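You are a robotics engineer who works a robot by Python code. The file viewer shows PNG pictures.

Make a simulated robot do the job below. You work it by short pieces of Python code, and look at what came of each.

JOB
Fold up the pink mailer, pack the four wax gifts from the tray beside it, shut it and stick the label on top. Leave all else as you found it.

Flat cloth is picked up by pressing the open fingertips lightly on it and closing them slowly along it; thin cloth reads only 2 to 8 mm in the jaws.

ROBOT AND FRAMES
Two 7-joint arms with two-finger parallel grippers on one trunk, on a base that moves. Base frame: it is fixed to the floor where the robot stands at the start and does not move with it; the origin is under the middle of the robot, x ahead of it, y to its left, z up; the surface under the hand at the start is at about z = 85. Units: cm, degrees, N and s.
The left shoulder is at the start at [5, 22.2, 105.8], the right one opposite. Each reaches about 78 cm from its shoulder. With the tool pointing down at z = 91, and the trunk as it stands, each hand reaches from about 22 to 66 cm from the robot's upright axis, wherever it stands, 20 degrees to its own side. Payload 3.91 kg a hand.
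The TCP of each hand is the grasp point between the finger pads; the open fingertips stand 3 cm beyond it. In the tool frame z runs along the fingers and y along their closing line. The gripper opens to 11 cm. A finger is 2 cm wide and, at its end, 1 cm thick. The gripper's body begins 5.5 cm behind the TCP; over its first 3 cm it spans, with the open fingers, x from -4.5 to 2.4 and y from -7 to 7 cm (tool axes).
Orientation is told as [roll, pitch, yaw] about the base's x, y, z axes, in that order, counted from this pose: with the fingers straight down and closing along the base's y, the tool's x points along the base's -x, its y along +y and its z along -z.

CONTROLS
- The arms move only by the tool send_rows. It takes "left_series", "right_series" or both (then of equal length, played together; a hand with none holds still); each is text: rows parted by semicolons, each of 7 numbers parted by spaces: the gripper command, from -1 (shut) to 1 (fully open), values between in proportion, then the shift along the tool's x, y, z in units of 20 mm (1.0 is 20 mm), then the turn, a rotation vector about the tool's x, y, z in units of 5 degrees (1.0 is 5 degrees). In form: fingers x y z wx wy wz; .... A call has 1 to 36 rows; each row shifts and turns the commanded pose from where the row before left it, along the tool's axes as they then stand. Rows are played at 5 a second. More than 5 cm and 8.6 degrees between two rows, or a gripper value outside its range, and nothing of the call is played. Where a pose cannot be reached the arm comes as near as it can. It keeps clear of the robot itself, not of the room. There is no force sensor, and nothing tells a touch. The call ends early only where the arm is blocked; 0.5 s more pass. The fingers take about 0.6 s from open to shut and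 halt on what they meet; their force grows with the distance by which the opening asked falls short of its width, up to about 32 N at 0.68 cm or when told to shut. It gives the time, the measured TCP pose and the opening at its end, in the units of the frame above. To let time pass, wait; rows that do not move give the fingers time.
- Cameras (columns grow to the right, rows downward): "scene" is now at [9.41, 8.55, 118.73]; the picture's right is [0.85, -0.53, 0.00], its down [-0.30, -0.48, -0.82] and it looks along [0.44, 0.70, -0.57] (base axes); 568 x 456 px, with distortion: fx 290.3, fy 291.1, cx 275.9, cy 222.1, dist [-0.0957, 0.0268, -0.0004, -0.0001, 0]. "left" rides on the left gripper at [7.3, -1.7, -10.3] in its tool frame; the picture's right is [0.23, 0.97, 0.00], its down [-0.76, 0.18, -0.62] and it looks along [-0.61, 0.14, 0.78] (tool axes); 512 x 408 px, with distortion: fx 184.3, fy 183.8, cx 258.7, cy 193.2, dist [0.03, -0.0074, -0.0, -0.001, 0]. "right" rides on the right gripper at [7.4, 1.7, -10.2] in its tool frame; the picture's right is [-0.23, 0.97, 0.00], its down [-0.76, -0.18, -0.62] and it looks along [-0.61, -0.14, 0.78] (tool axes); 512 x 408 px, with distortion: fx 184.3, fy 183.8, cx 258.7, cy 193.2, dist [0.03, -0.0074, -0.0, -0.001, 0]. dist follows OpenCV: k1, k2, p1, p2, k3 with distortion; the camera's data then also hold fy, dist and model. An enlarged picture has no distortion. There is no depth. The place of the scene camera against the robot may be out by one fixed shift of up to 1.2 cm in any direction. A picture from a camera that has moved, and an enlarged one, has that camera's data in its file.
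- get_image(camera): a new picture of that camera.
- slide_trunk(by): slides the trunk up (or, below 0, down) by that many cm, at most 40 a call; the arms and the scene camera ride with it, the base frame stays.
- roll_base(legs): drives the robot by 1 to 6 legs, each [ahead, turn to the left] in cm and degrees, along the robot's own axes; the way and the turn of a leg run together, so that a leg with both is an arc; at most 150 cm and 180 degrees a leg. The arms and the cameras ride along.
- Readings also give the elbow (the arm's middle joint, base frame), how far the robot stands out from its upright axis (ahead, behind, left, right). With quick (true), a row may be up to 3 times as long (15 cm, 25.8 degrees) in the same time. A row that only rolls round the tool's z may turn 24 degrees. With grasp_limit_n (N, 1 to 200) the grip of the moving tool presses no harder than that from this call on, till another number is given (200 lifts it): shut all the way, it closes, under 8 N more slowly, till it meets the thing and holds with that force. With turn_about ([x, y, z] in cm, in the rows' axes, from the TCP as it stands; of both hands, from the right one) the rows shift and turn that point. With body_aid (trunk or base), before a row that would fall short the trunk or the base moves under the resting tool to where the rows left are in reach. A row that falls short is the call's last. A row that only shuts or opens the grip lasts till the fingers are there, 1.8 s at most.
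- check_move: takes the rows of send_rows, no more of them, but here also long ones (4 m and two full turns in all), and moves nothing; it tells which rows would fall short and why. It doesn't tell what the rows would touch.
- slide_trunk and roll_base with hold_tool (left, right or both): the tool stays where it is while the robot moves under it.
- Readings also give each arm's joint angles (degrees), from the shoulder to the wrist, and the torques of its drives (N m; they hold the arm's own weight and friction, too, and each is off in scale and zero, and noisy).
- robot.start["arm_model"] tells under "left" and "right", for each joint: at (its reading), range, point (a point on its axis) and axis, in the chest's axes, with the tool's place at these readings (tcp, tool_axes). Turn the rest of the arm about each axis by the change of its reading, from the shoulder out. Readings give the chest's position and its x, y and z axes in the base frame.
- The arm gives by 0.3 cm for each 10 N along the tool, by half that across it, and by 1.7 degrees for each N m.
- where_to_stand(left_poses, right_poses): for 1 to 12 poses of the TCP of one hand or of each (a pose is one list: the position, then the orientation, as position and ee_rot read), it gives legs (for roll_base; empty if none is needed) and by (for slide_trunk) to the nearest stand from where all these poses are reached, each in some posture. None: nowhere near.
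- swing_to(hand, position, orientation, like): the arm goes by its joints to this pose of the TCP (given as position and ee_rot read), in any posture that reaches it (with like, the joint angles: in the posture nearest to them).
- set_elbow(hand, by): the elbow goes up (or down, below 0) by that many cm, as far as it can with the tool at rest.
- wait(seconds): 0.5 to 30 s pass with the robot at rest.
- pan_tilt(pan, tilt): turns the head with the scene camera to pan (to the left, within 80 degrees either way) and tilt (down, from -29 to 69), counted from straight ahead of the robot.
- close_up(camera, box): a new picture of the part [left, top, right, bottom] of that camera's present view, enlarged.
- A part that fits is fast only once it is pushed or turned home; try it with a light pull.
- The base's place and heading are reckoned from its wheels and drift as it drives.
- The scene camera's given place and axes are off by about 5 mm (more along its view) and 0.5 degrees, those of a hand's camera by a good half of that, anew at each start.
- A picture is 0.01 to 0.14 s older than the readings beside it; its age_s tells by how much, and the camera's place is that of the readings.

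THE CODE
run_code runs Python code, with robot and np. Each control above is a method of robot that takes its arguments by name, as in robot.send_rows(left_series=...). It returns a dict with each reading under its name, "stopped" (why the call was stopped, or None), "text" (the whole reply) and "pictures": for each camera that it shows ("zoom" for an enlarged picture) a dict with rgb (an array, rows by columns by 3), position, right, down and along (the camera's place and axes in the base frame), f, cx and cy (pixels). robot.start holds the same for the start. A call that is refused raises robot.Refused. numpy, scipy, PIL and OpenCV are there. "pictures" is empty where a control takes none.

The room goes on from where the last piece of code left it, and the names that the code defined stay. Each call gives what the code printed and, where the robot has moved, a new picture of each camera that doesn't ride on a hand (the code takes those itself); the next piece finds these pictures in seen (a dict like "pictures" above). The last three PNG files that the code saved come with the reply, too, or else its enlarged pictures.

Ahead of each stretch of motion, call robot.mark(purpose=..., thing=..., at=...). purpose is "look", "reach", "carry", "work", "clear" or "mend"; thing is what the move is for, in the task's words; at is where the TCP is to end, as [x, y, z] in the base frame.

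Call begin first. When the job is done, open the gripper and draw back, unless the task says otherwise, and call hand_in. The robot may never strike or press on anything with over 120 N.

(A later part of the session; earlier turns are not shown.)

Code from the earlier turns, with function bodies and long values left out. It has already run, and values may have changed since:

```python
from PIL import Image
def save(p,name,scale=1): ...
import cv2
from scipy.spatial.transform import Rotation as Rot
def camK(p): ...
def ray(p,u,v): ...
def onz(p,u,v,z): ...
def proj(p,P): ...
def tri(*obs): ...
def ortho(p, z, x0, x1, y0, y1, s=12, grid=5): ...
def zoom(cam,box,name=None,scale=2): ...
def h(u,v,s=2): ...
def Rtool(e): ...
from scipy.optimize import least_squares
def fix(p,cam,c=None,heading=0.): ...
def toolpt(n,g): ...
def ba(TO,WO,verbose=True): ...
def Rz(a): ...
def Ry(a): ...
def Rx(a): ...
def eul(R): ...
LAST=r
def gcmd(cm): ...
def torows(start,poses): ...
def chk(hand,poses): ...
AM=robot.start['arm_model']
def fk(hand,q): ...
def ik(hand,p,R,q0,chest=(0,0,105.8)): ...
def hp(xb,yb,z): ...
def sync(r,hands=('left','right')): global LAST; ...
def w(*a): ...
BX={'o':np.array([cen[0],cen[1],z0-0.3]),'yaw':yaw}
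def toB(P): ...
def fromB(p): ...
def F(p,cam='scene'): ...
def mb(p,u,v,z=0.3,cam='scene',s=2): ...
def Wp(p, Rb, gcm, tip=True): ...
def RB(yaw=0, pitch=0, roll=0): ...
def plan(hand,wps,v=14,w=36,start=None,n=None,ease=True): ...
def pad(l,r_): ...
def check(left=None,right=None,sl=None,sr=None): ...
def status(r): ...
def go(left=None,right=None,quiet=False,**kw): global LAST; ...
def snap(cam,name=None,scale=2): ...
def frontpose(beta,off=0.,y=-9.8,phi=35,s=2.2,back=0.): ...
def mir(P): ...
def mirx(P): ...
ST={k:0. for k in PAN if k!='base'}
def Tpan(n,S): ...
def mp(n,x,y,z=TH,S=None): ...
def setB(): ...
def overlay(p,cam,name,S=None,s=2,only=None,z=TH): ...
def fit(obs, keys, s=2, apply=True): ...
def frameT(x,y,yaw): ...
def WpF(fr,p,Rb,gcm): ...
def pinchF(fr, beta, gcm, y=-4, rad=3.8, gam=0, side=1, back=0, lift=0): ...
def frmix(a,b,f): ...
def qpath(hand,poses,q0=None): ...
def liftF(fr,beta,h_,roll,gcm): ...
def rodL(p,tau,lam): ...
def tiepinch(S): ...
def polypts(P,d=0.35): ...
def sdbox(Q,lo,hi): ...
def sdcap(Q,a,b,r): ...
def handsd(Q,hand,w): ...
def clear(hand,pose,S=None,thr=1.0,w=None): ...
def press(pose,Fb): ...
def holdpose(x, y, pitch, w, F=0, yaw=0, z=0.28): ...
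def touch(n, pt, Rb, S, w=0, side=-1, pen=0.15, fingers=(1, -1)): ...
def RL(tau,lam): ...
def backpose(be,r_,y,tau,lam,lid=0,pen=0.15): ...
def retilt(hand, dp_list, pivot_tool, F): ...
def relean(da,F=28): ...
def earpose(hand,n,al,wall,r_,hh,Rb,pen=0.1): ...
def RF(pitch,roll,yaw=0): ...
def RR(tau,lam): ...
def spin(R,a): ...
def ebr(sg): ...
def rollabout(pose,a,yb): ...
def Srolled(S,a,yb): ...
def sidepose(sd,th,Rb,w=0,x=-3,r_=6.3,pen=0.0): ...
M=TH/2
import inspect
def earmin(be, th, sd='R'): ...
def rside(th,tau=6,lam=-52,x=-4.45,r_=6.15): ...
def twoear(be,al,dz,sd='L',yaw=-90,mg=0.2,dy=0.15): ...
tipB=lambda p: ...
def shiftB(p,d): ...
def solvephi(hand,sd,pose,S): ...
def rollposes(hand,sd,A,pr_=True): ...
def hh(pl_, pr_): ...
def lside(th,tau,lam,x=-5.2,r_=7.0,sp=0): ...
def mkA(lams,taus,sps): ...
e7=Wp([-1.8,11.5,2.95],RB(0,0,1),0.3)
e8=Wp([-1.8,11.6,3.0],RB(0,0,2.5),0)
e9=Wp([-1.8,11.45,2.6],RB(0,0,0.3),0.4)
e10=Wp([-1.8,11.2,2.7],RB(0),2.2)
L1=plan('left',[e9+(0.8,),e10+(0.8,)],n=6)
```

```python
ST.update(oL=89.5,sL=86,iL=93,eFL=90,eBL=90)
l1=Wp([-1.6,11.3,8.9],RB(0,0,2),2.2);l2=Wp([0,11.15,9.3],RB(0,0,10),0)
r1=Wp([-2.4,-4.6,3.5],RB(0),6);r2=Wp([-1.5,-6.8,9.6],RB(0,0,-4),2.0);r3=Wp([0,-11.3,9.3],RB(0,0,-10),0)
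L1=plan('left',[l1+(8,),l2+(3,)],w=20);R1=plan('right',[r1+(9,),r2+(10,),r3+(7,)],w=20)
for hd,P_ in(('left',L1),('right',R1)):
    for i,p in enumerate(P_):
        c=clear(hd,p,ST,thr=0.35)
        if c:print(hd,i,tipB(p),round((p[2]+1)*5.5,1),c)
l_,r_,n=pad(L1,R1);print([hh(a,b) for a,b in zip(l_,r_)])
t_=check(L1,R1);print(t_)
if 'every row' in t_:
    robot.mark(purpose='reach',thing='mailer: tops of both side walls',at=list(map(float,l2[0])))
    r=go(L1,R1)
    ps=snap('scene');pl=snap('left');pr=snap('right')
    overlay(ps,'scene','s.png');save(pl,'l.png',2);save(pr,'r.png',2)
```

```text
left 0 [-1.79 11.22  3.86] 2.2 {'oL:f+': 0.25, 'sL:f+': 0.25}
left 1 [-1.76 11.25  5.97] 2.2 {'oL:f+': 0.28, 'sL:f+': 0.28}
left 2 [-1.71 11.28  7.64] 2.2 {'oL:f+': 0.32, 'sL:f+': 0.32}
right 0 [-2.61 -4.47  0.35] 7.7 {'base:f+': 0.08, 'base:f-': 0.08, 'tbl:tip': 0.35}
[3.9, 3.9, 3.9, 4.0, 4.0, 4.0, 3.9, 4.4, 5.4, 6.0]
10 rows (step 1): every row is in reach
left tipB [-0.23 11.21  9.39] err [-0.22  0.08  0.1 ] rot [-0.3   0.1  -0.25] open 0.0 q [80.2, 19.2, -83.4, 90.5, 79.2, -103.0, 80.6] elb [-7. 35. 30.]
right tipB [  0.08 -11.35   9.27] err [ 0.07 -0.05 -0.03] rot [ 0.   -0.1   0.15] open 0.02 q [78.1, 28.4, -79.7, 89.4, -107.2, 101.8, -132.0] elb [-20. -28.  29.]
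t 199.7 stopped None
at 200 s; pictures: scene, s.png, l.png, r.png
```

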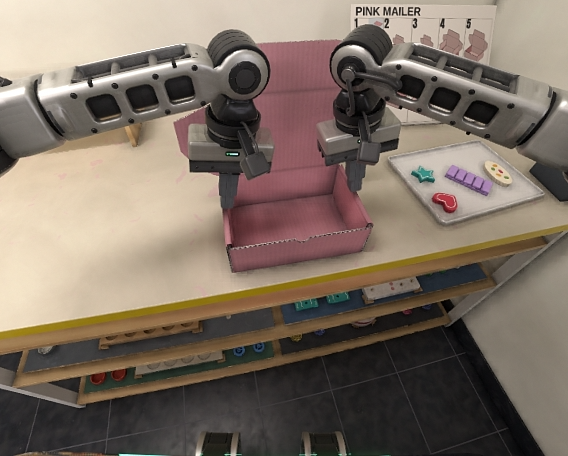

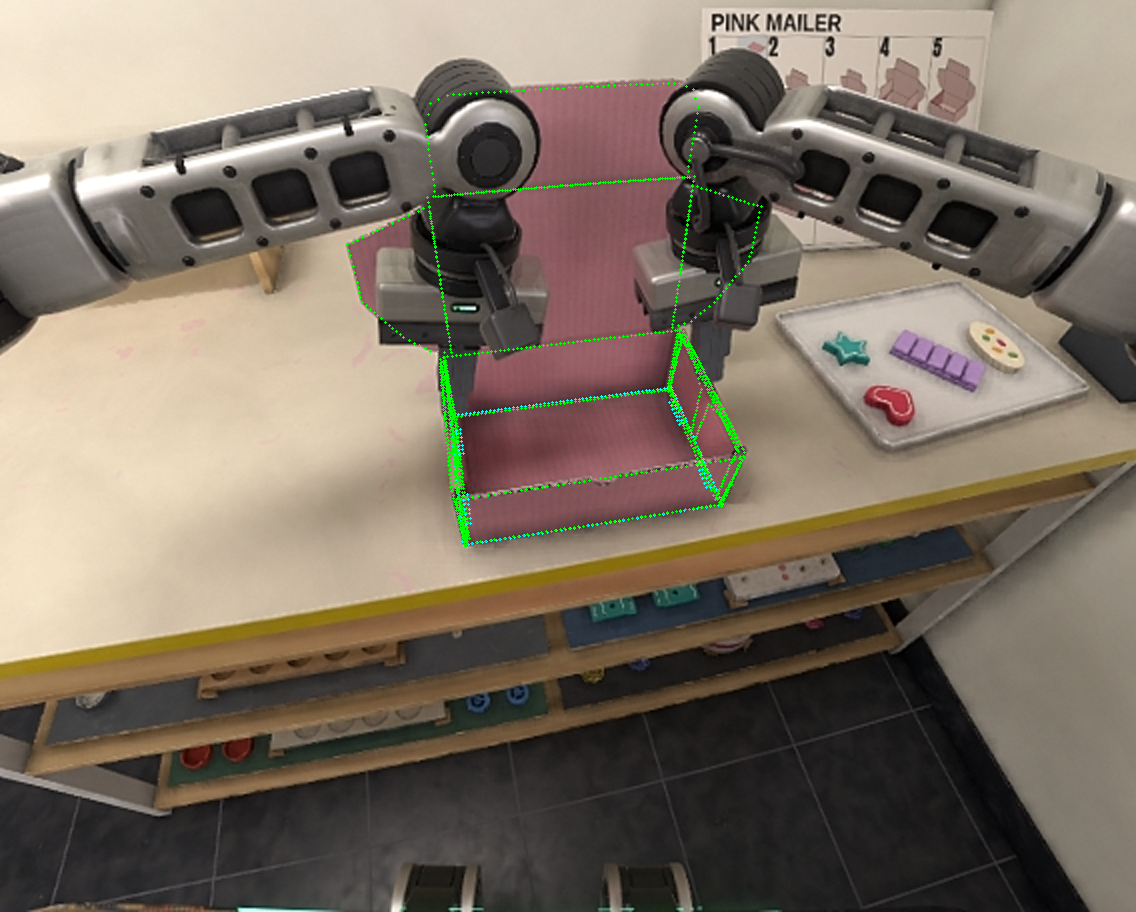

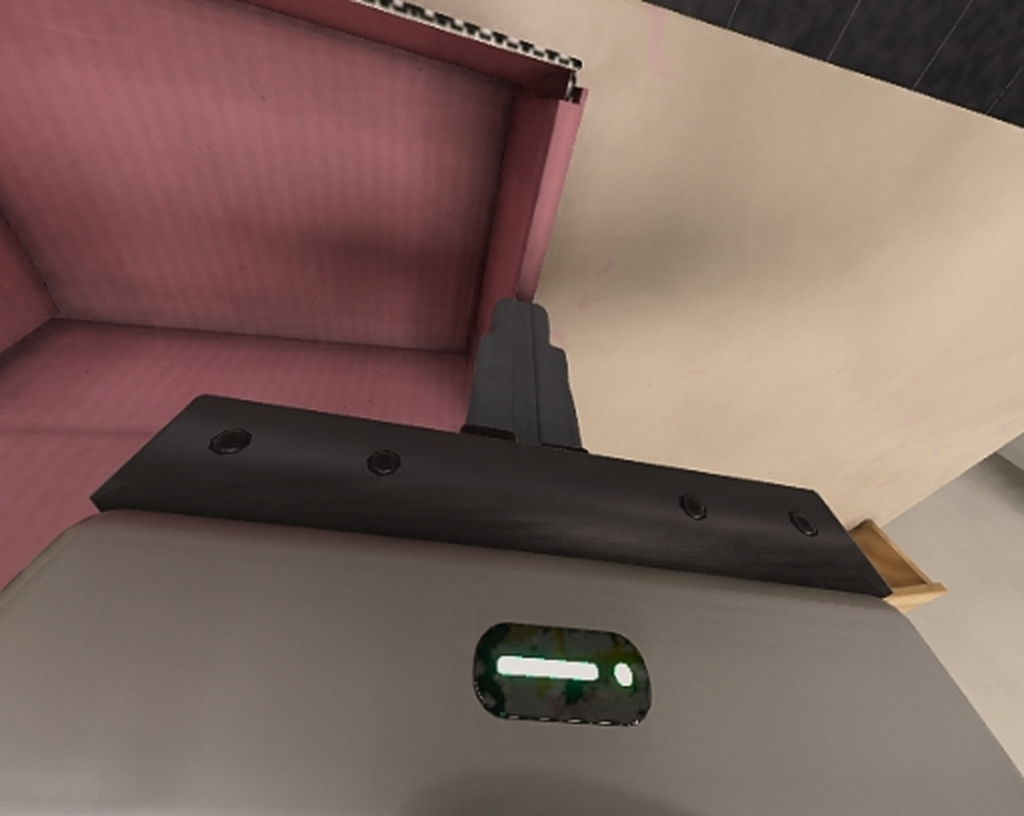

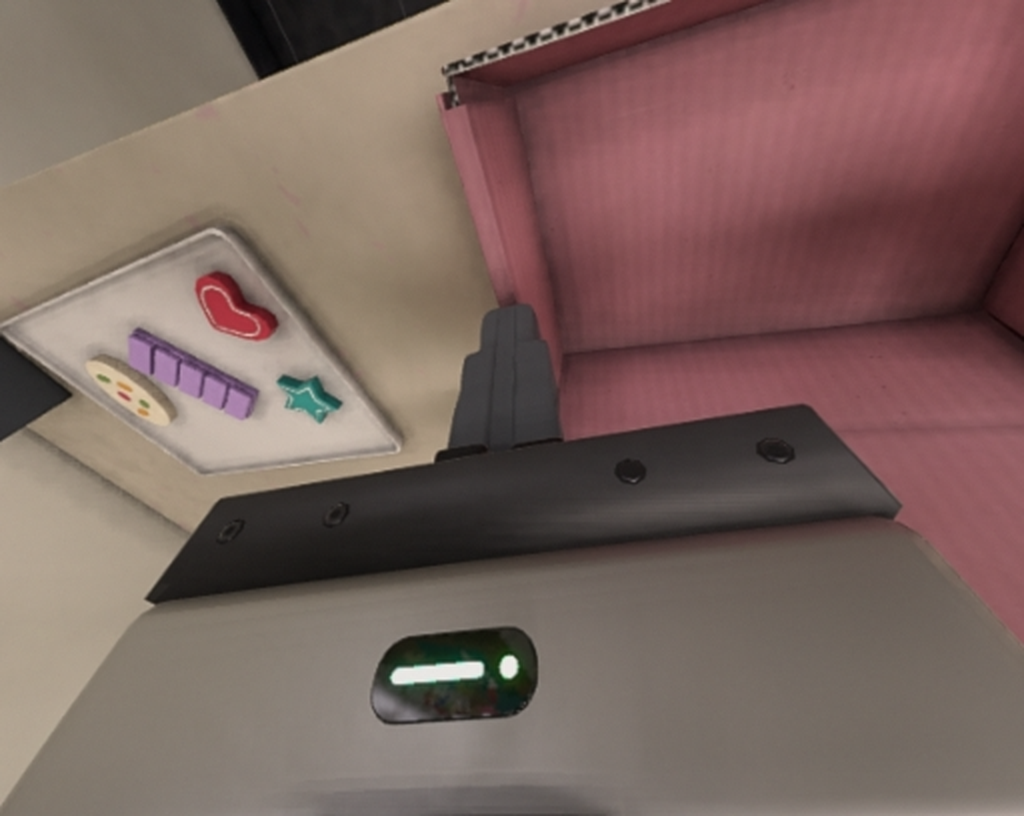

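```python
prG=pr;psG=ps
pzG=zoom('right',(20,110,210,250));szG=zoom('scene',(385,130,555,235))
def tabs():
    a=zoom('left',(0,100,60,170));b=zoom('right',(452,100,512,170));c=zoom('scene',(320,185,370,235))
    return [cv2.resize(x['rgb'],(512,410)) for x in(a,b,c)]
T0=tabs()
l3=Wp([0.1,11.15,7.1],RB(0,0,10),0);r4=Wp([0,-11.25,7.25],RB(0,0,-10),0)
L1=plan('left',[Wp([0.1,11.15,8.3],RB(0,0,10),0)+(3,),l3+(1.3,)],n=7);R1=plan('right',[Wp([0,-11.25,8.4],RB(0,0,-10),0)+(3,),r4+(1.3,)],n=7)
robot.mark(purpose='work',thing='mailer: press both side walls home',at=list(map(float,l3[0])))
r=go(L1,R1)
T1=tabs()
im=np.vstack([np.hstack(T0),np.hstack(T1)]).astype(float);im=np.clip(im*1.5,0,255).astype(np.uint8)
Image.fromarray(im).save('t.png')
pl=zoom('left',(225,20,310,160),'l.png');pr=zoom('right',(205,20,290,160),'r.png')
```

```text
left tipB [-0.17 11.11  7.9 ] err [-0.28 -0.03  0.81] rot [-0.3  -0.2  -0.15] open 0.0 q [78.7, 18.9, -84.1, 89.5, 77.6, -101.5, 79.9] elb [-7. 35. 29.]
right tipB [  0.14 -11.03   7.96] err [0.12 0.22 0.71] rot [ 0.   -0.3   0.05] open 0.02 q [76.9, 27.9, -80.6, 88.7, -108.5, 100.3, -131.9] elb [-20. -28.  29.]
t 201.4 stopped None
at 202 s; pictures: scene, t.png, l.png, r.png
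```

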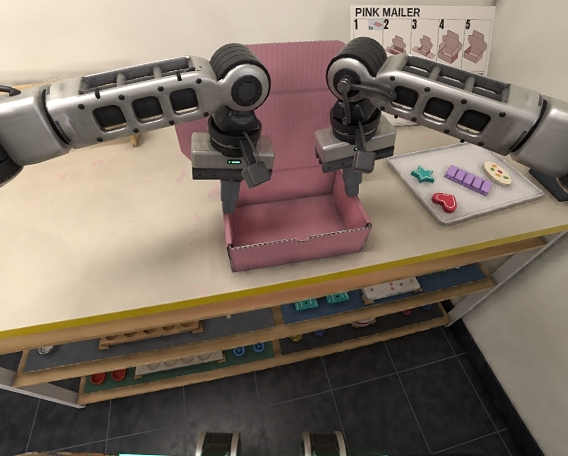

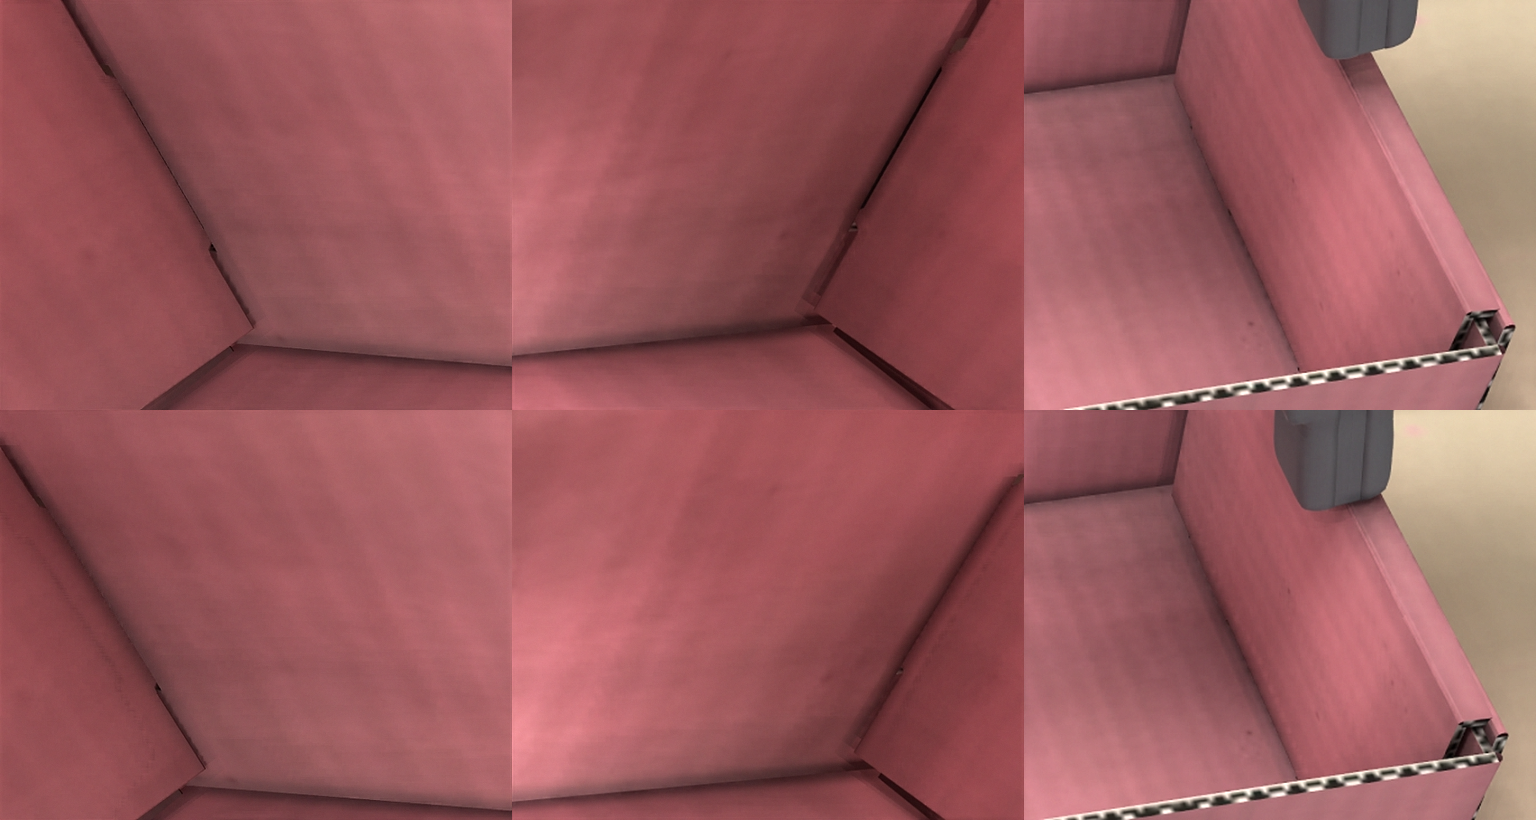

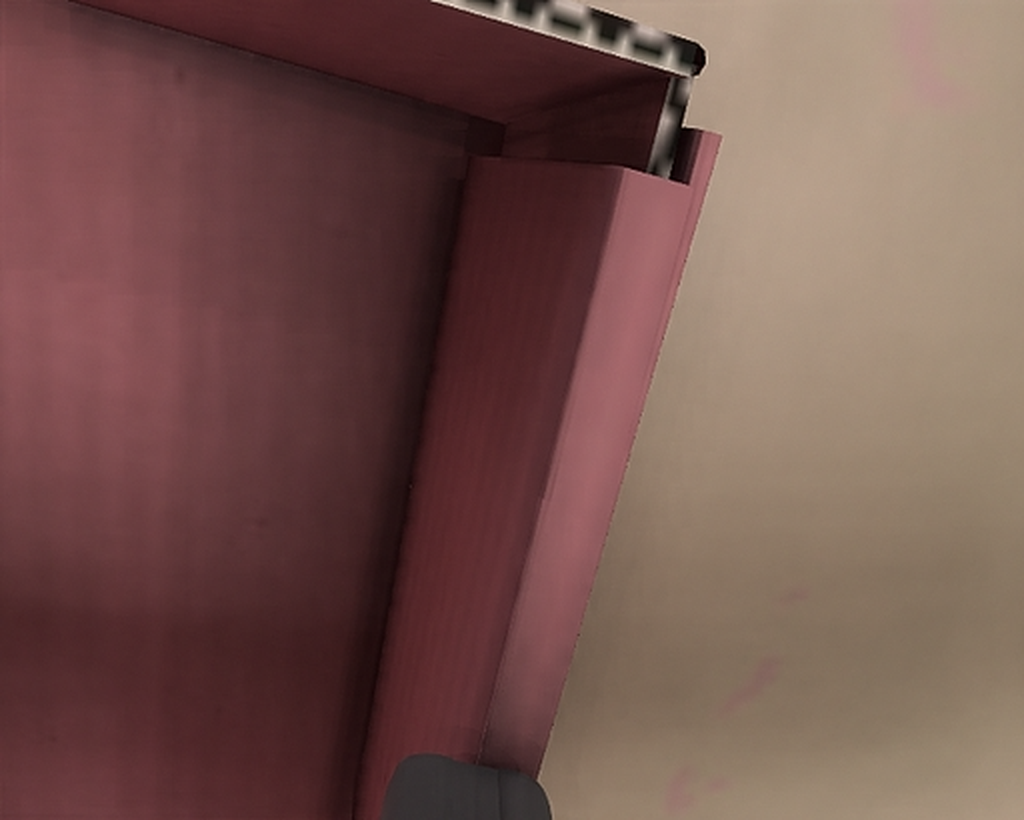

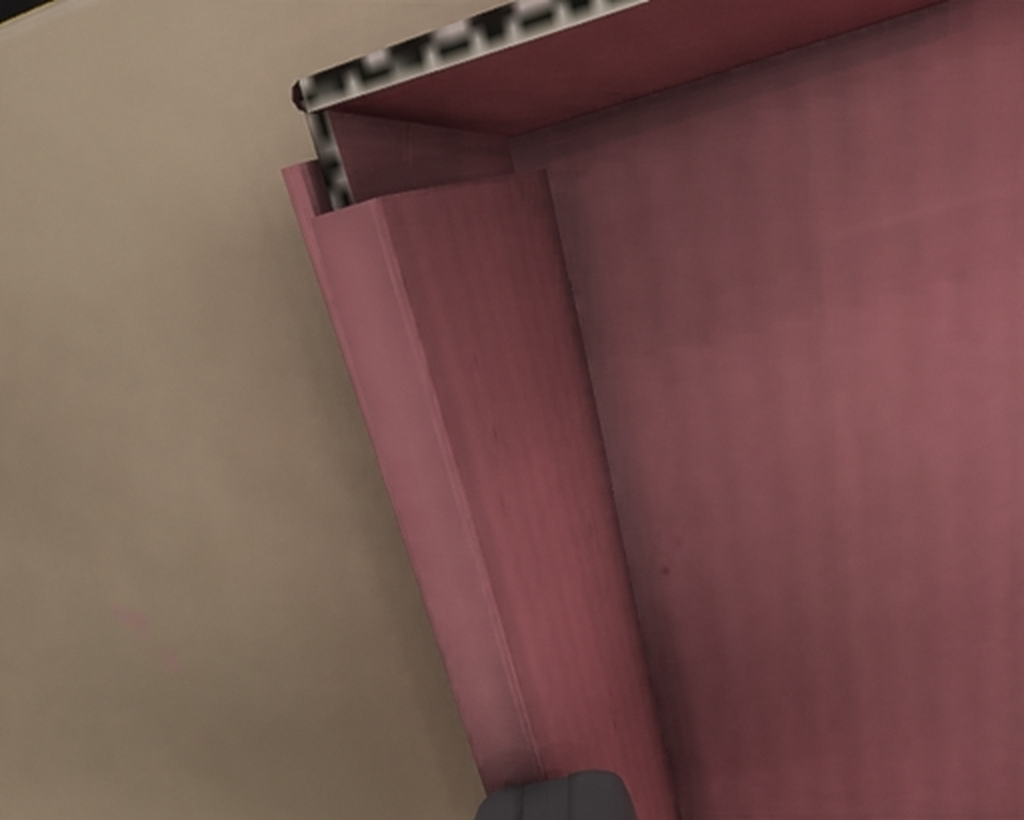

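```python
save(pzG,'r.png',2);save(szG,'s.png',2)
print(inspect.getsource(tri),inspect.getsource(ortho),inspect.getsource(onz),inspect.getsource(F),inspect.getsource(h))
```

```text
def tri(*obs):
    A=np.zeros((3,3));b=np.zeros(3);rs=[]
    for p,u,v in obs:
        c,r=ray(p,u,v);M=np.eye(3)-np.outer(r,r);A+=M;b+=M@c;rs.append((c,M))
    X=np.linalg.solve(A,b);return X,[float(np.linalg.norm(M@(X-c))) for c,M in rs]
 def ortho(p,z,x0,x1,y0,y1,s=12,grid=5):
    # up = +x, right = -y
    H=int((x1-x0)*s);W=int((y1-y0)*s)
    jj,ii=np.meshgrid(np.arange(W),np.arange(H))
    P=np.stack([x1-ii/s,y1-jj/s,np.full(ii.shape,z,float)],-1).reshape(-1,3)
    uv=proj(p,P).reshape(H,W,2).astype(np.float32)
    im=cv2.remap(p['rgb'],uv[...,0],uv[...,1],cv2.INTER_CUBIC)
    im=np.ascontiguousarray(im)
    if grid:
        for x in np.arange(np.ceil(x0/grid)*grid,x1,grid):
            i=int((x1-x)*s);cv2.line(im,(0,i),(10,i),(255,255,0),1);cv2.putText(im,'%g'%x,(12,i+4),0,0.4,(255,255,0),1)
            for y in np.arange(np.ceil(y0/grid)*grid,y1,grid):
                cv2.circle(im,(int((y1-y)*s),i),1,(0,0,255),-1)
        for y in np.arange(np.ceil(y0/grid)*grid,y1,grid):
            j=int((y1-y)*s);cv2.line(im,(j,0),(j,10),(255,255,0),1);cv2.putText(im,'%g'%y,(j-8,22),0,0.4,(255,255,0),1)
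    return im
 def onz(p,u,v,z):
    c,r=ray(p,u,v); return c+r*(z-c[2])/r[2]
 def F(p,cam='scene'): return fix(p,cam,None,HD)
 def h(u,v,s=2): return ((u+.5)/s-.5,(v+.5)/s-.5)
at 202 s; pictures: r.png, s.png
```

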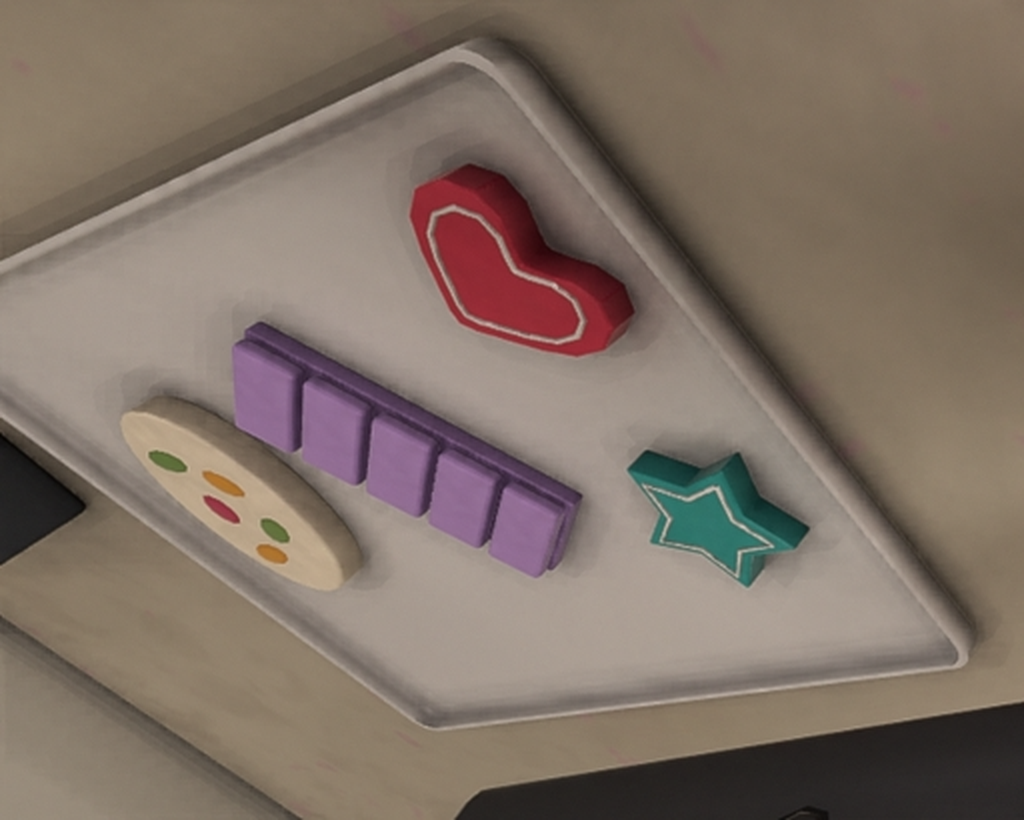

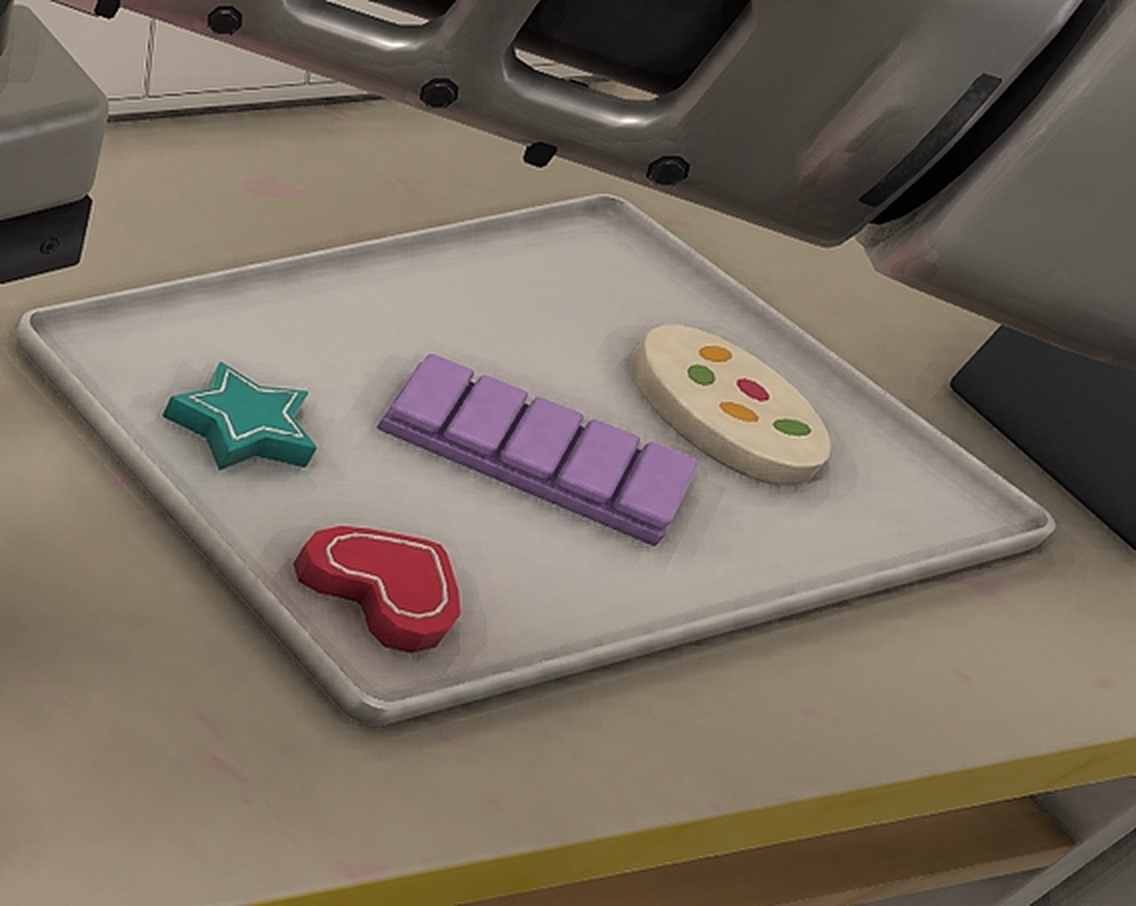

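```python
qs=F(szG,'scene');qr=F(pzG,'right')
pairs={'heart notch':((378,581),(514,270)),'red dot':((753,390),(221,509)),'green':((791,428),(167,461)),'orange':((715,353),(271,554)),'star in':((237,436),(715,487)),'bar topFR':((698,459),(235,428)),'bar topFL':((430,354),(541,575)),'bar botNL':((378,429),(582,496)),'bar botNR':((656,544),(259,323)),'heart bot':((413,650),(470,165)),'star bot':((222,467),(738,453))}
for k,(a,b) in pairs.items():
    X,e=tri((qs,*h(*a)),(qr,*h(*b)));print(k,X.round(2),toB(X).round(2),np.round(e,2))
a=ortho(qs,86.6,42,72,0,38,s=20);b=ortho(qr,86.6,42,72,0,38,s=20)
Image.fromarray(np.hstack([a,b])).save('o.png')
print('shoulder R',np.array(LAST['chest position'])+np.array(LAST['chest axes']).T@np.array([5,-22.2,0]))
```

```text
heart notch [49.02 24.78 86.48] [  0.42 -33.91   1.43] [0.07 0.07]
red dot [62.24  8.71 86.69] [  7.05 -53.64   1.64] [0.09 0.09]
green [60.14  8.04 86.7 ] [  4.85 -53.52   1.65] [0.1 0.1]
orange [64.24  9.52 86.76] [  9.21 -53.59   1.71] [0.08 0.08]
star in [55.73 28.61 86.57] [  8.05 -32.73   1.52] [0.01 0.01]
bar topFR [57.59 12.06 86.72] [  3.9  -48.86   1.67] [0.1 0.1]
bar topFL [62.52 20.27 86.35] [ 11.43 -42.93   1.3 ] [0.03 0.03]
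bar botNL [58.79 22.48 85.42] [  8.73 -39.54   0.37] [0.1 0.1]
bar botNR [53.87 13.91 85.58] [  1.08 -45.8    0.53] [0.07 0.07]
heart bot [46.81 23.65 85.48] [ -2.05 -34.18   0.43] [0. 0.]
star bot [55.29 28.75 85.39] [  7.69 -32.44   0.34] [0.01 0.01]
shoulder R [ -1.03  30.63 119.46]
at 202 s; pictures: o.png
```

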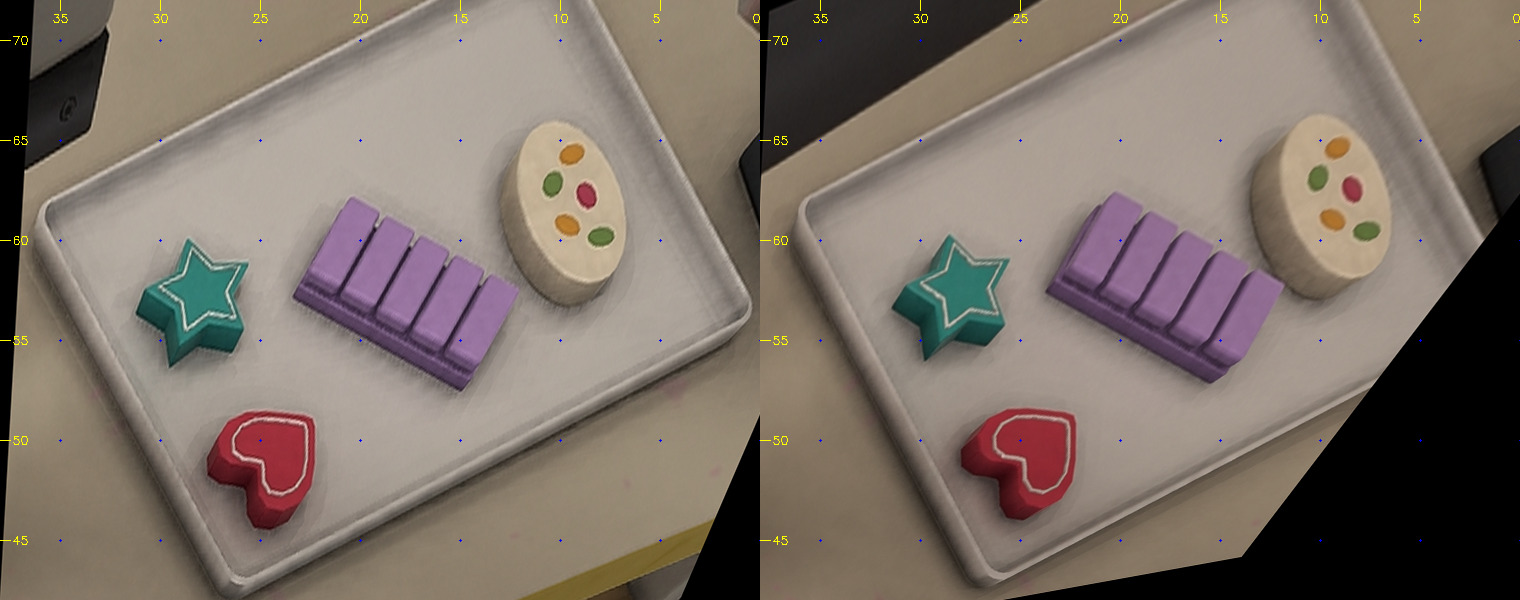

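```python
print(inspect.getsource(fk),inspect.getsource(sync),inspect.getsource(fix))
m=AM['right'];print(np.round(m['point'],1),np.round(m['axis'],2),m['tcp'],m['at'])
pt=np.array(m['point']);print('upper',np.linalg.norm(pt[3]-pt[1]),'fore',np.linalg.norm(pt[5]-pt[3]),'wrist-tcp',np.linalg.norm(np.array(m['tcp'])-pt[5]))
print('robot in box frame',toB([-9.86,51.38,85]))
GIFT={'heart':((49.6,24.2),22.0,4.3),'star':((57.65,27.75),7.0,4.45),'bar':((58.05,17.35),40.0,4.6),'oval':((61.95,9.3),-11.0,5.1)}
def gpose(n,z,w,pitch=8):
    (x,y),yaw,_=GIFT[n];return Wp(toB([x,y,85.05+z]),Rz(yaw)@RB(0,pitch,0),w)
def lidT(gam,back=85.5):
    S=dict(ST);S.update(back=back,lid=180-gam-back);return S
def dustpose(sd,gam,dl,u=10.3,d=5.0,tilt=0,w=0,back=85.5):
    S=lidT(gam,back);S['d'+sd]=dl;sg=1 if sd=='L' else -1;T=Tpan('d'+sd,S)
    tip=(T@np.array([15.31+u,sg*(10.75+d),M,1]))[:3];U=T[:3,0];Dv=T[:3,1]*sg
    z=-U*np.cos(np.radians(tilt))-Dv*np.sin(np.radians(tilt));x=Dv*np.cos(np.radians(tilt))-U*np.sin(np.radians(tilt))
    R=np.c_[x,np.cross(z,x),z];return (tip-3*z,R,gcmd(w)),S
def as6(p): return list(map(float,p[0]))+list(map(float,eul(p[1])))
Lp=[as6(dustpose('L',*a)[0]) for a in((94,0),(85,90),(60,92),(42,92))]
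Rp=[as6(dustpose('R',*a)[0]) for a in((94,0),(85,90),(60,92),(42,92))]+[as6(gpose(n,0.6,6)) for n in GIFT]
print(robot.where_to_stand(left_poses=Lp,right_poses=Rp)['text'])
print(robot.where_to_stand(right_poses=Rp[4:]+[as6(Wp([0,6,0.5],RB(0,8,0),5))])['text'])
```

```text
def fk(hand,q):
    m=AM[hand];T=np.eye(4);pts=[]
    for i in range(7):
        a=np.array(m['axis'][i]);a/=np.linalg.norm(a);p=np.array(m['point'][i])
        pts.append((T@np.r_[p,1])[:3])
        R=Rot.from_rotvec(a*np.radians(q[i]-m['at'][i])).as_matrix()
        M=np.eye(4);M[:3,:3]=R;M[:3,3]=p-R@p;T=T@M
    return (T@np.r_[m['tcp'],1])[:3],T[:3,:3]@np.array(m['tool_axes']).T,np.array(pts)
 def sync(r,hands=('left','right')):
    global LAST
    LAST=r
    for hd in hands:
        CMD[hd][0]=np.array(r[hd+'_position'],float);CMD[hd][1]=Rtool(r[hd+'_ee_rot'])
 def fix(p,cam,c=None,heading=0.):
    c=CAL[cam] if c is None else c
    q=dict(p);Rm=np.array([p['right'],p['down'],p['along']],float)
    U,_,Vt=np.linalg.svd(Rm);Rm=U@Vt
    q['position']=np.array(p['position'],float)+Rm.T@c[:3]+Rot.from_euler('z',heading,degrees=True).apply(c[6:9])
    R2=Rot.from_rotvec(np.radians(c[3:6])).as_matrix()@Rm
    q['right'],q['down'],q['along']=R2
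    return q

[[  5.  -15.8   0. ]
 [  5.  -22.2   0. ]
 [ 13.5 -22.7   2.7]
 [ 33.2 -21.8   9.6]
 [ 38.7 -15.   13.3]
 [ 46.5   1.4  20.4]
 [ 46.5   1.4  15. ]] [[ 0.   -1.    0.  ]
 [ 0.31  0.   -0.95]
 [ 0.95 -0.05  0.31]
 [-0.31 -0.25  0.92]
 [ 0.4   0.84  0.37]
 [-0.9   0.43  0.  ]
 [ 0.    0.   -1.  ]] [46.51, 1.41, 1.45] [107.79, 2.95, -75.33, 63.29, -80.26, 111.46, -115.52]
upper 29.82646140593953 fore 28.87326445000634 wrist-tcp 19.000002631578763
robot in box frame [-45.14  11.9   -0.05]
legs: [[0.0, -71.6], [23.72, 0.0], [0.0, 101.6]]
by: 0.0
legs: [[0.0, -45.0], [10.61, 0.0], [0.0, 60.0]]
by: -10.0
at 202 s; pictures: scene
```

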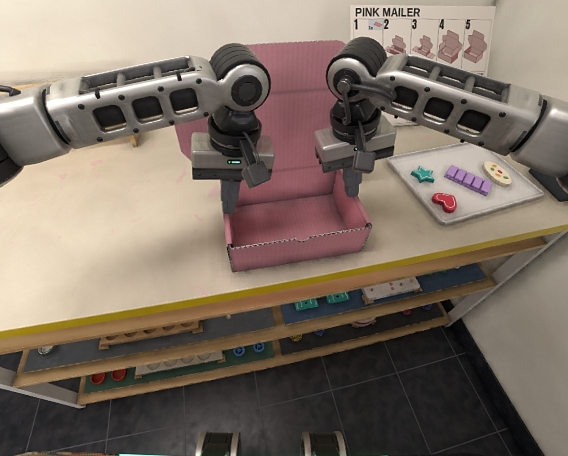

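```python
def ikm(hand,p,R,q0,mg=8):
    lo,hi=np.array(AM[hand]['range']).T
    def f(q):
        a,B,_=fk(hand,q);return np.r_[(a-p),np.degrees(Rot.from_matrix(B.T@R).as_rotvec())*.3,(q-q0)*0.0015,np.maximum(0,q-(hi-mg))*0.02,np.maximum(0,lo+mg-q)*0.02]
    s=least_squares(f,np.clip(q0,lo+1,hi-1),bounds=(lo,hi));return s.x,np.linalg.norm(s.fun[:6])
def evalstand(hand,poses,xb,yb,hd,zc,q0):
    ch=fromB([xb,yb,0]);ch[2]=zc;A=Rz(BX['yaw']+hd);q=np.array(q0,float);out=[];lo,hi=np.array(AM[hand]['range']).T
    for P,R,_ in poses:
        q,e=ikm(hand,A.T@(P-ch),A.T@R,q);mgn=np.minimum(q-lo,hi-q);out.append(np.r_[q,e,mgn.min(),mgn.argmin()+1])
    return np.array(out)
DS=[(94,0),(92,30),(88,60),(84,90),(70,92),(55,92),(42,92)]
qL=LAST['left_joint angles'];qR=LAST['right_joint angles']
for st in[(-47,-5,0,119.5),(-45,-5,0,119.5),(-45,-3,0,122),(-45,-3,5,122)]:
    print(st)
    print(evalstand('left',[dustpose('L',*a)[0] for a in DS],*st,qL).round(0)[[0,3,6]])
    print(evalstand('right',[dustpose('R',*a)[0] for a in DS],*st,qR).round(0)[[0,3,6]])
    print(evalstand('right',[gpose(n,0.6,6) for n in GIFT],*st,qR).round(0))
```

```text
(-47, -5, 0, 119.5)
[[  90.   27.  -77.   60.   86. -104.  -58.    0.   11.    6.]
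 [  85.   36.  -73.   95.   81. -100.   56.    0.   15.    6.]
 [  65.   51.  -86.  137.   20.  -87.   88.    0.    7.    4.]]
[[ 124.   18. -132.   99.  -90.   52. -172.   12.    0.    7.]
 [  95.   21.  -88.   87.  -91.   92. -114.    0.   23.    6.]
 [  85.   26. -105.  127. -151.   92.  -71.    0.   13.    5.]]
[[  67.   58.  -82.   95. -105.   72. -164.    0.    8.    7.]
 [  71.   42.  -81.   69. -105.   74. -160.    0.   12.    7.]
 [ 109.   48. -147.   87.  -92.   38. -172.    5.    0.    7.]
 [  85.   54. -109.   55.  -80.   62. -169.    0.    3.    7.]]
(-45, -5, 0, 119.5)
[[  89.   31.  -76.   68.   87. -105.  -53.    0.   10.    6.]
 [  84.   38.  -73.  100.   82. -101.   60.    0.   14.    6.]
 [  65.   52.  -87.  140.   19.  -89.   90.    0.    4.    4.]]
[[ 121.   21. -125.  101.  -90.   60. -172.   11.    0.    7.]
 [  93.   23.  -85.   92.  -92.   94. -111.    0.   21.    6.]
 [  83.   25. -104.  131. -152.   97.  -70.    0.   12.    5.]]
[[  65.   61.  -80.  100. -107.   72. -162.    0.   10.    7.]
 [  69.   46.  -79.   76. -106.   75. -156.    0.   16.    7.]
 [ 110.   51. -147.   91.  -93.   39. -172.    5.    0.    7.]
 [  92.   57. -120.   63.  -77.   57. -166.    0.    6.    7.]]
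(-45, -3, 0, 122)
[[  87.   29.  -78.   68.   86. -102.  -51.    0.   13.    6.]
 [  81.   35.  -74.  100.   79.  -99.   62.    0.   16.    6.]
 [  62.   46.  -91.  137.   14.  -90.   93.    0.    7.    4.]]
[[ 130.   14. -146.  105.  -90.   37. -172.   11.    0.    7.]
 [  94.   27.  -90.   95.  -92.   89. -112.    0.   26.    6.]
 [  83.   29. -111.  131. -156.   92.  -67.    0.    8.    5.]]
[[  69.   62.  -90.   97. -105.   65. -165.    0.    7.    7.]
 [  71.   46.  -88.   72. -102.   68. -159.    0.   13.    7.]
 [ 106.   52. -147.   88.  -96.   36. -172.    5.    0.    7.]
 [  79.   57. -104.   55.  -83.   60. -171.    0.    1.    7.]]
(-45, -3, 5, 122)
[[  88.   20.  -79.   60.   85. -101.  -55.    0.   14.    6.]
 [  82.   28.  -74.   94.   78.  -99.   59.    0.   16.    6.]
 [  63.   41.  -91.  133.   15.  -88.   90.    0.   11.    4.]]
[[ 131.   21. -146.  108.  -90.   42. -172.   11.    0.    7.]
 [  92.   34.  -88.  100.  -93.   91. -109.    0.   24.    6.]
 [  85.   33. -113.  135. -156.   94.  -63.    0.    8.    5.]]
[[  62.   70.  -84.  101. -106.   65. -164.    0.    8.    7.]
 [  66.   55.  -82.   78. -104.   69. -157.    0.   15.    7.]
 [ 108.   61. -147.   91.  -99.   39. -172.    5.    0.    7.]
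 [  82.   66. -110.   61.  -81.   57. -170.    0.    2.    7.]]
at 202 s; pictures: none, as the robot has not moved
```

```python
GIFT={'heart':((49.7,24.75),-21.0,4.7),'star':((57.6,28.25),-25.0,4.45),'bar':((58.05,17.35),-50.0,9.6),'oval':((61.95,9.3),-16.0,5.1)}
def flip(p): return (p[0],p[1]@Rz(180),p[2])
for st in[(-46,-5,0,119.5),(-45,-7,0,119.5),(-46,-7,5,119.5)]:
    print(st)
    print(evalstand('right',[gpose(n,0.6,6) for n in GIFT],*st,qR).round(0))
    q0=evalstand('right',[Wp([8,-15.7,18],RB(-90),1)],*st,qR)[0,:7]
    print(evalstand('right',[flip(dustpose('R',*a,u=10.5)[0]) for a in DS],*st,q0).round(0)[[0,3,5,6]])
    print(evalstand('left',[dustpose('L',*a)[0] for a in DS],*st,qL).round(0)[[0,3,5,6]])
    for sp in(0,180):
        P_=[Wp([-8,-50,14],spin(RR(45,-90),sp*0.75 if sp else 30),3),Wp([-3.5,-69.5,7.5],spin(RR(0,-90),sp),2),Wp([-8,-35,15],spin(RR(0,-90),sp),2),Wp([-4,0,9.5],spin(RR(0,-90),sp),0)]
        print('label',sp);print(evalstand('right',P_,*st,qR).round(0))
```

```text
(-46, -5, 0, 119.5)
[[  64.   56.  -78.   98. -113.   79. -116.    0.   36.    6.]
 [  68.   41.  -77.   72. -112.   79. -124.    0.   36.    6.]
 [  66.   53.  -75.   75. -110.   79. -108.    0.   36.    6.]
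 [  65.   56.  -72.   59. -102.   73. -162.    0.   10.    7.]]
[[  87.   15.  -71.   58. -100.  107.  -48.    0.    8.    6.]
 [  80.   19.  -67.   90. -106.  107.   65.    0.    8.    6.]
 [  71.   27.  -78.  123. -138.  101.   88.    0.   14.    6.]
 [  74.   27.  -95.  129. -156.   99.  101.    0.    8.    5.]]
[[  89.   29.  -77.   64.   86. -104.  -55.    0.   11.    6.]
 [  84.   37.  -73.   97.   82. -101.   58.    0.   14.    6.]
 [  73.   49.  -79.  132.   46.  -90.   81.    0.   12.    4.]
 [  65.   51.  -86.  138.   20.  -88.   89.    0.    6.    4.]]
label 0
[[   7.   17.   50.  128. -140.  107.  -84.    0.    8.    6.]
 [   7.   27.   64.   66.  -90.   66. -172.    1.    0.    7.]
 [ -30.  -15.   29.  140. -113.   35. -150.    0.    4.    4.]
 [ -26.  -23.  -36.  100. -130.  -26. -172.    1.    0.    2.]]
label 180
[[ 108.   60. -147.  140. -164.  102. -172.   18.    0.    3.]
 [ 114.   96. -147.   64. -164.  -35. -172.   11.    0.    5.]
 [   7.  102.  -29.  144. -164.   45. -172.   12.    0.    4.]
 [  89.  -23. -142.  103. -160.  115. -121.    1.    0.    2.]]
(-45, -7, 0, 119.5)
[[  63.   55.  -78.  101. -114.   80. -112.    0.   35.    6.]
 [  68.   41.  -77.   76. -113.   80. -119.    0.   35.    6.]
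 [  65.   54.  -75.   80. -111.   80. -104.    0.   35.    6.]
 [  64.   59.  -73.   67. -103.   73. -156.    0.   16.    7.]]
[[  87.   13.  -71.   61.  -99.  107.  -44.    0.    8.    6.]
 [  81.   16.  -68.   90. -105.  107.   68.    0.    8.    6.]
 [  73.   23.  -80.  122. -138.  103.   91.    0.   12.    6.]
 [  73.   22.  -95.  128. -156.  102.  103.    0.    8.    5.]]
[[  89.   33.  -76.   68.   87. -105.  -55.    0.   10.    6.]
 [  84.   41.  -73.  101.   83. -101.   57.    0.   14.    6.]
 [  72.   55.  -78.  135.   46.  -88.   80.    0.    9.    4.]
 [  63.   57.  -85.  141.   19.  -86.   88.    0.    3.    4.]]
label 0
[[   4.   16.   49.  133. -139.  107.  -81.    0.    8.    6.]
 [   6.   23.   66.   72.  -90.   67. -172.    1.    0.    7.]
 [ -36.  -15.   23.  142. -114.   30. -151.    0.    2.    4.]
 [ -25.  -23.  -39.   98. -131.  -31. -172.    1.    0.    2.]]
label 180
[[ 107.   57. -147.  144. -164.  105. -172.   17.    0.    3.]
 [  99.   98. -133.   71. -164.  -32. -172.   12.    0.    5.]
 [  -9.  101.  -13.  144. -164.   46. -172.   13.    0.    4.]
 [  87.  -23. -139.  101. -163.  115. -126.    1.    0.    2.]]
(-46, -7, 5, 119.5)
[[  63.   61.  -79.  103. -113.   78. -111.    0.   37.    6.]
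 [  67.   48.  -78.   79. -111.   79. -118.    0.   36.    6.]
 [  64.   61.  -76.   82. -109.   78. -103.    0.   37.    6.]
 [  63.   66.  -74.   69. -100.   71. -156.    0.   16.    7.]]
[[  87.   21.  -71.   65.  -98.  107.  -42.    0.    8.    6.]
 [  81.   23.  -68.   93. -104.  107.   70.    0.    8.    6.]
 [  73.   29.  -80.  125. -137.  103.   93.    0.   12.    6.]
 [  73.   28.  -95.  130. -156.  103.  104.    0.    8.    5.]]
[[  91.   22.  -78.   55.   85. -104.  -62.    0.   11.    6.]
 [  85.   33.  -73.   92.   81. -100.   53.    0.   15.    6.]
 [  73.   47.  -78.  128.   47.  -87.   76.    0.   16.    4.]
 [  64.   50.  -84.  135.   21.  -83.   84.    0.    9.    4.]]
label 0
[[   1.   17.   56.  133. -137.  107.  -81.    0.    8.    6.]
 [   3.   24.   72.   72.  -90.   68. -172.    1.    0.    7.]
 [ -38.  -15.   27.  143. -111.   27. -151.    0.    1.    4.]
 [ -25.  -23.  -35.   99. -130.  -32. -172.    1.    0.    7.]]
label 180
[[ 104.   62. -147.  144. -164.  110. -172.   18.    0.    4.]
 [  97.  104. -130.   70. -164.  -34. -172.   12.    0.    5.]
 [  31.  105.  -54.  144. -164.   40. -172.   13.    0.    4.]
 [  91.  -23. -142.  103. -155.  115. -118.    1.    0.    6.]]
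at 202 s; pictures: none, as the robot has not moved
```

```python
l1=Wp([-0.3,11.2,10],RB(0,0,9),0);l2=Wp([-12,17,17],RB(0,5,0),2)
r1=Wp([-0.3,-11.2,10],RB(0,0,-9),0);r2=Wp([-12,-12,17],RB(-21,8,0),5.9)
L1=plan('left',[l1+(6,),l2],v=14);R1=plan('right',[r1+(6,),r2],v=14)
t_=check(L1,R1);print(t_)
if 'every row' in t_:
    robot.mark(purpose='clear',thing='mailer: hands off the side walls',at=list(map(float,r2[0])))
    r=go(L1,R1);print(r['stands out'],[np.linalg.norm(np.array(r[k+'_elbow'][:2])-[-9.86,51.38]) for k in('left','right')])
    pz=zoom('scene',(215,170,385,280),'z.png')
    robot.mark(purpose='look',thing='floor to the right, before driving',at=list(map(float,r2[0])))
    r=robot.pan_tilt(pan=-80,tilt=35);p=snap('scene','s.png')
```

```text
9 rows (step 1): every row is in reach
left tipB [-12.11  17.02  17.15] err [-0.1   0.04  0.15] rot [-0.4   0.2  -0.08] open 1.98 q [87.4, 38.5, -76.6, 132.1, 91.4, -100.9, 103.7] elb [-9. 45. 34.]
right tipB [-11.9  -11.82  16.91] err [ 0.1   0.17 -0.09] rot [0.04 0.06 0.34] open 5.89 q [80.3, 51.8, -69.6, 127.6, -94.3, 100.1, -96.2] elb [-29. -36.  32.]
t 204.0 stopped None
[40.3, 29.3, 45.6, 51.0] [np.float64(49.18011895064915), np.float64(50.72594996646194)]
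at 206 s; pictures: scene, z.png, s.png
```

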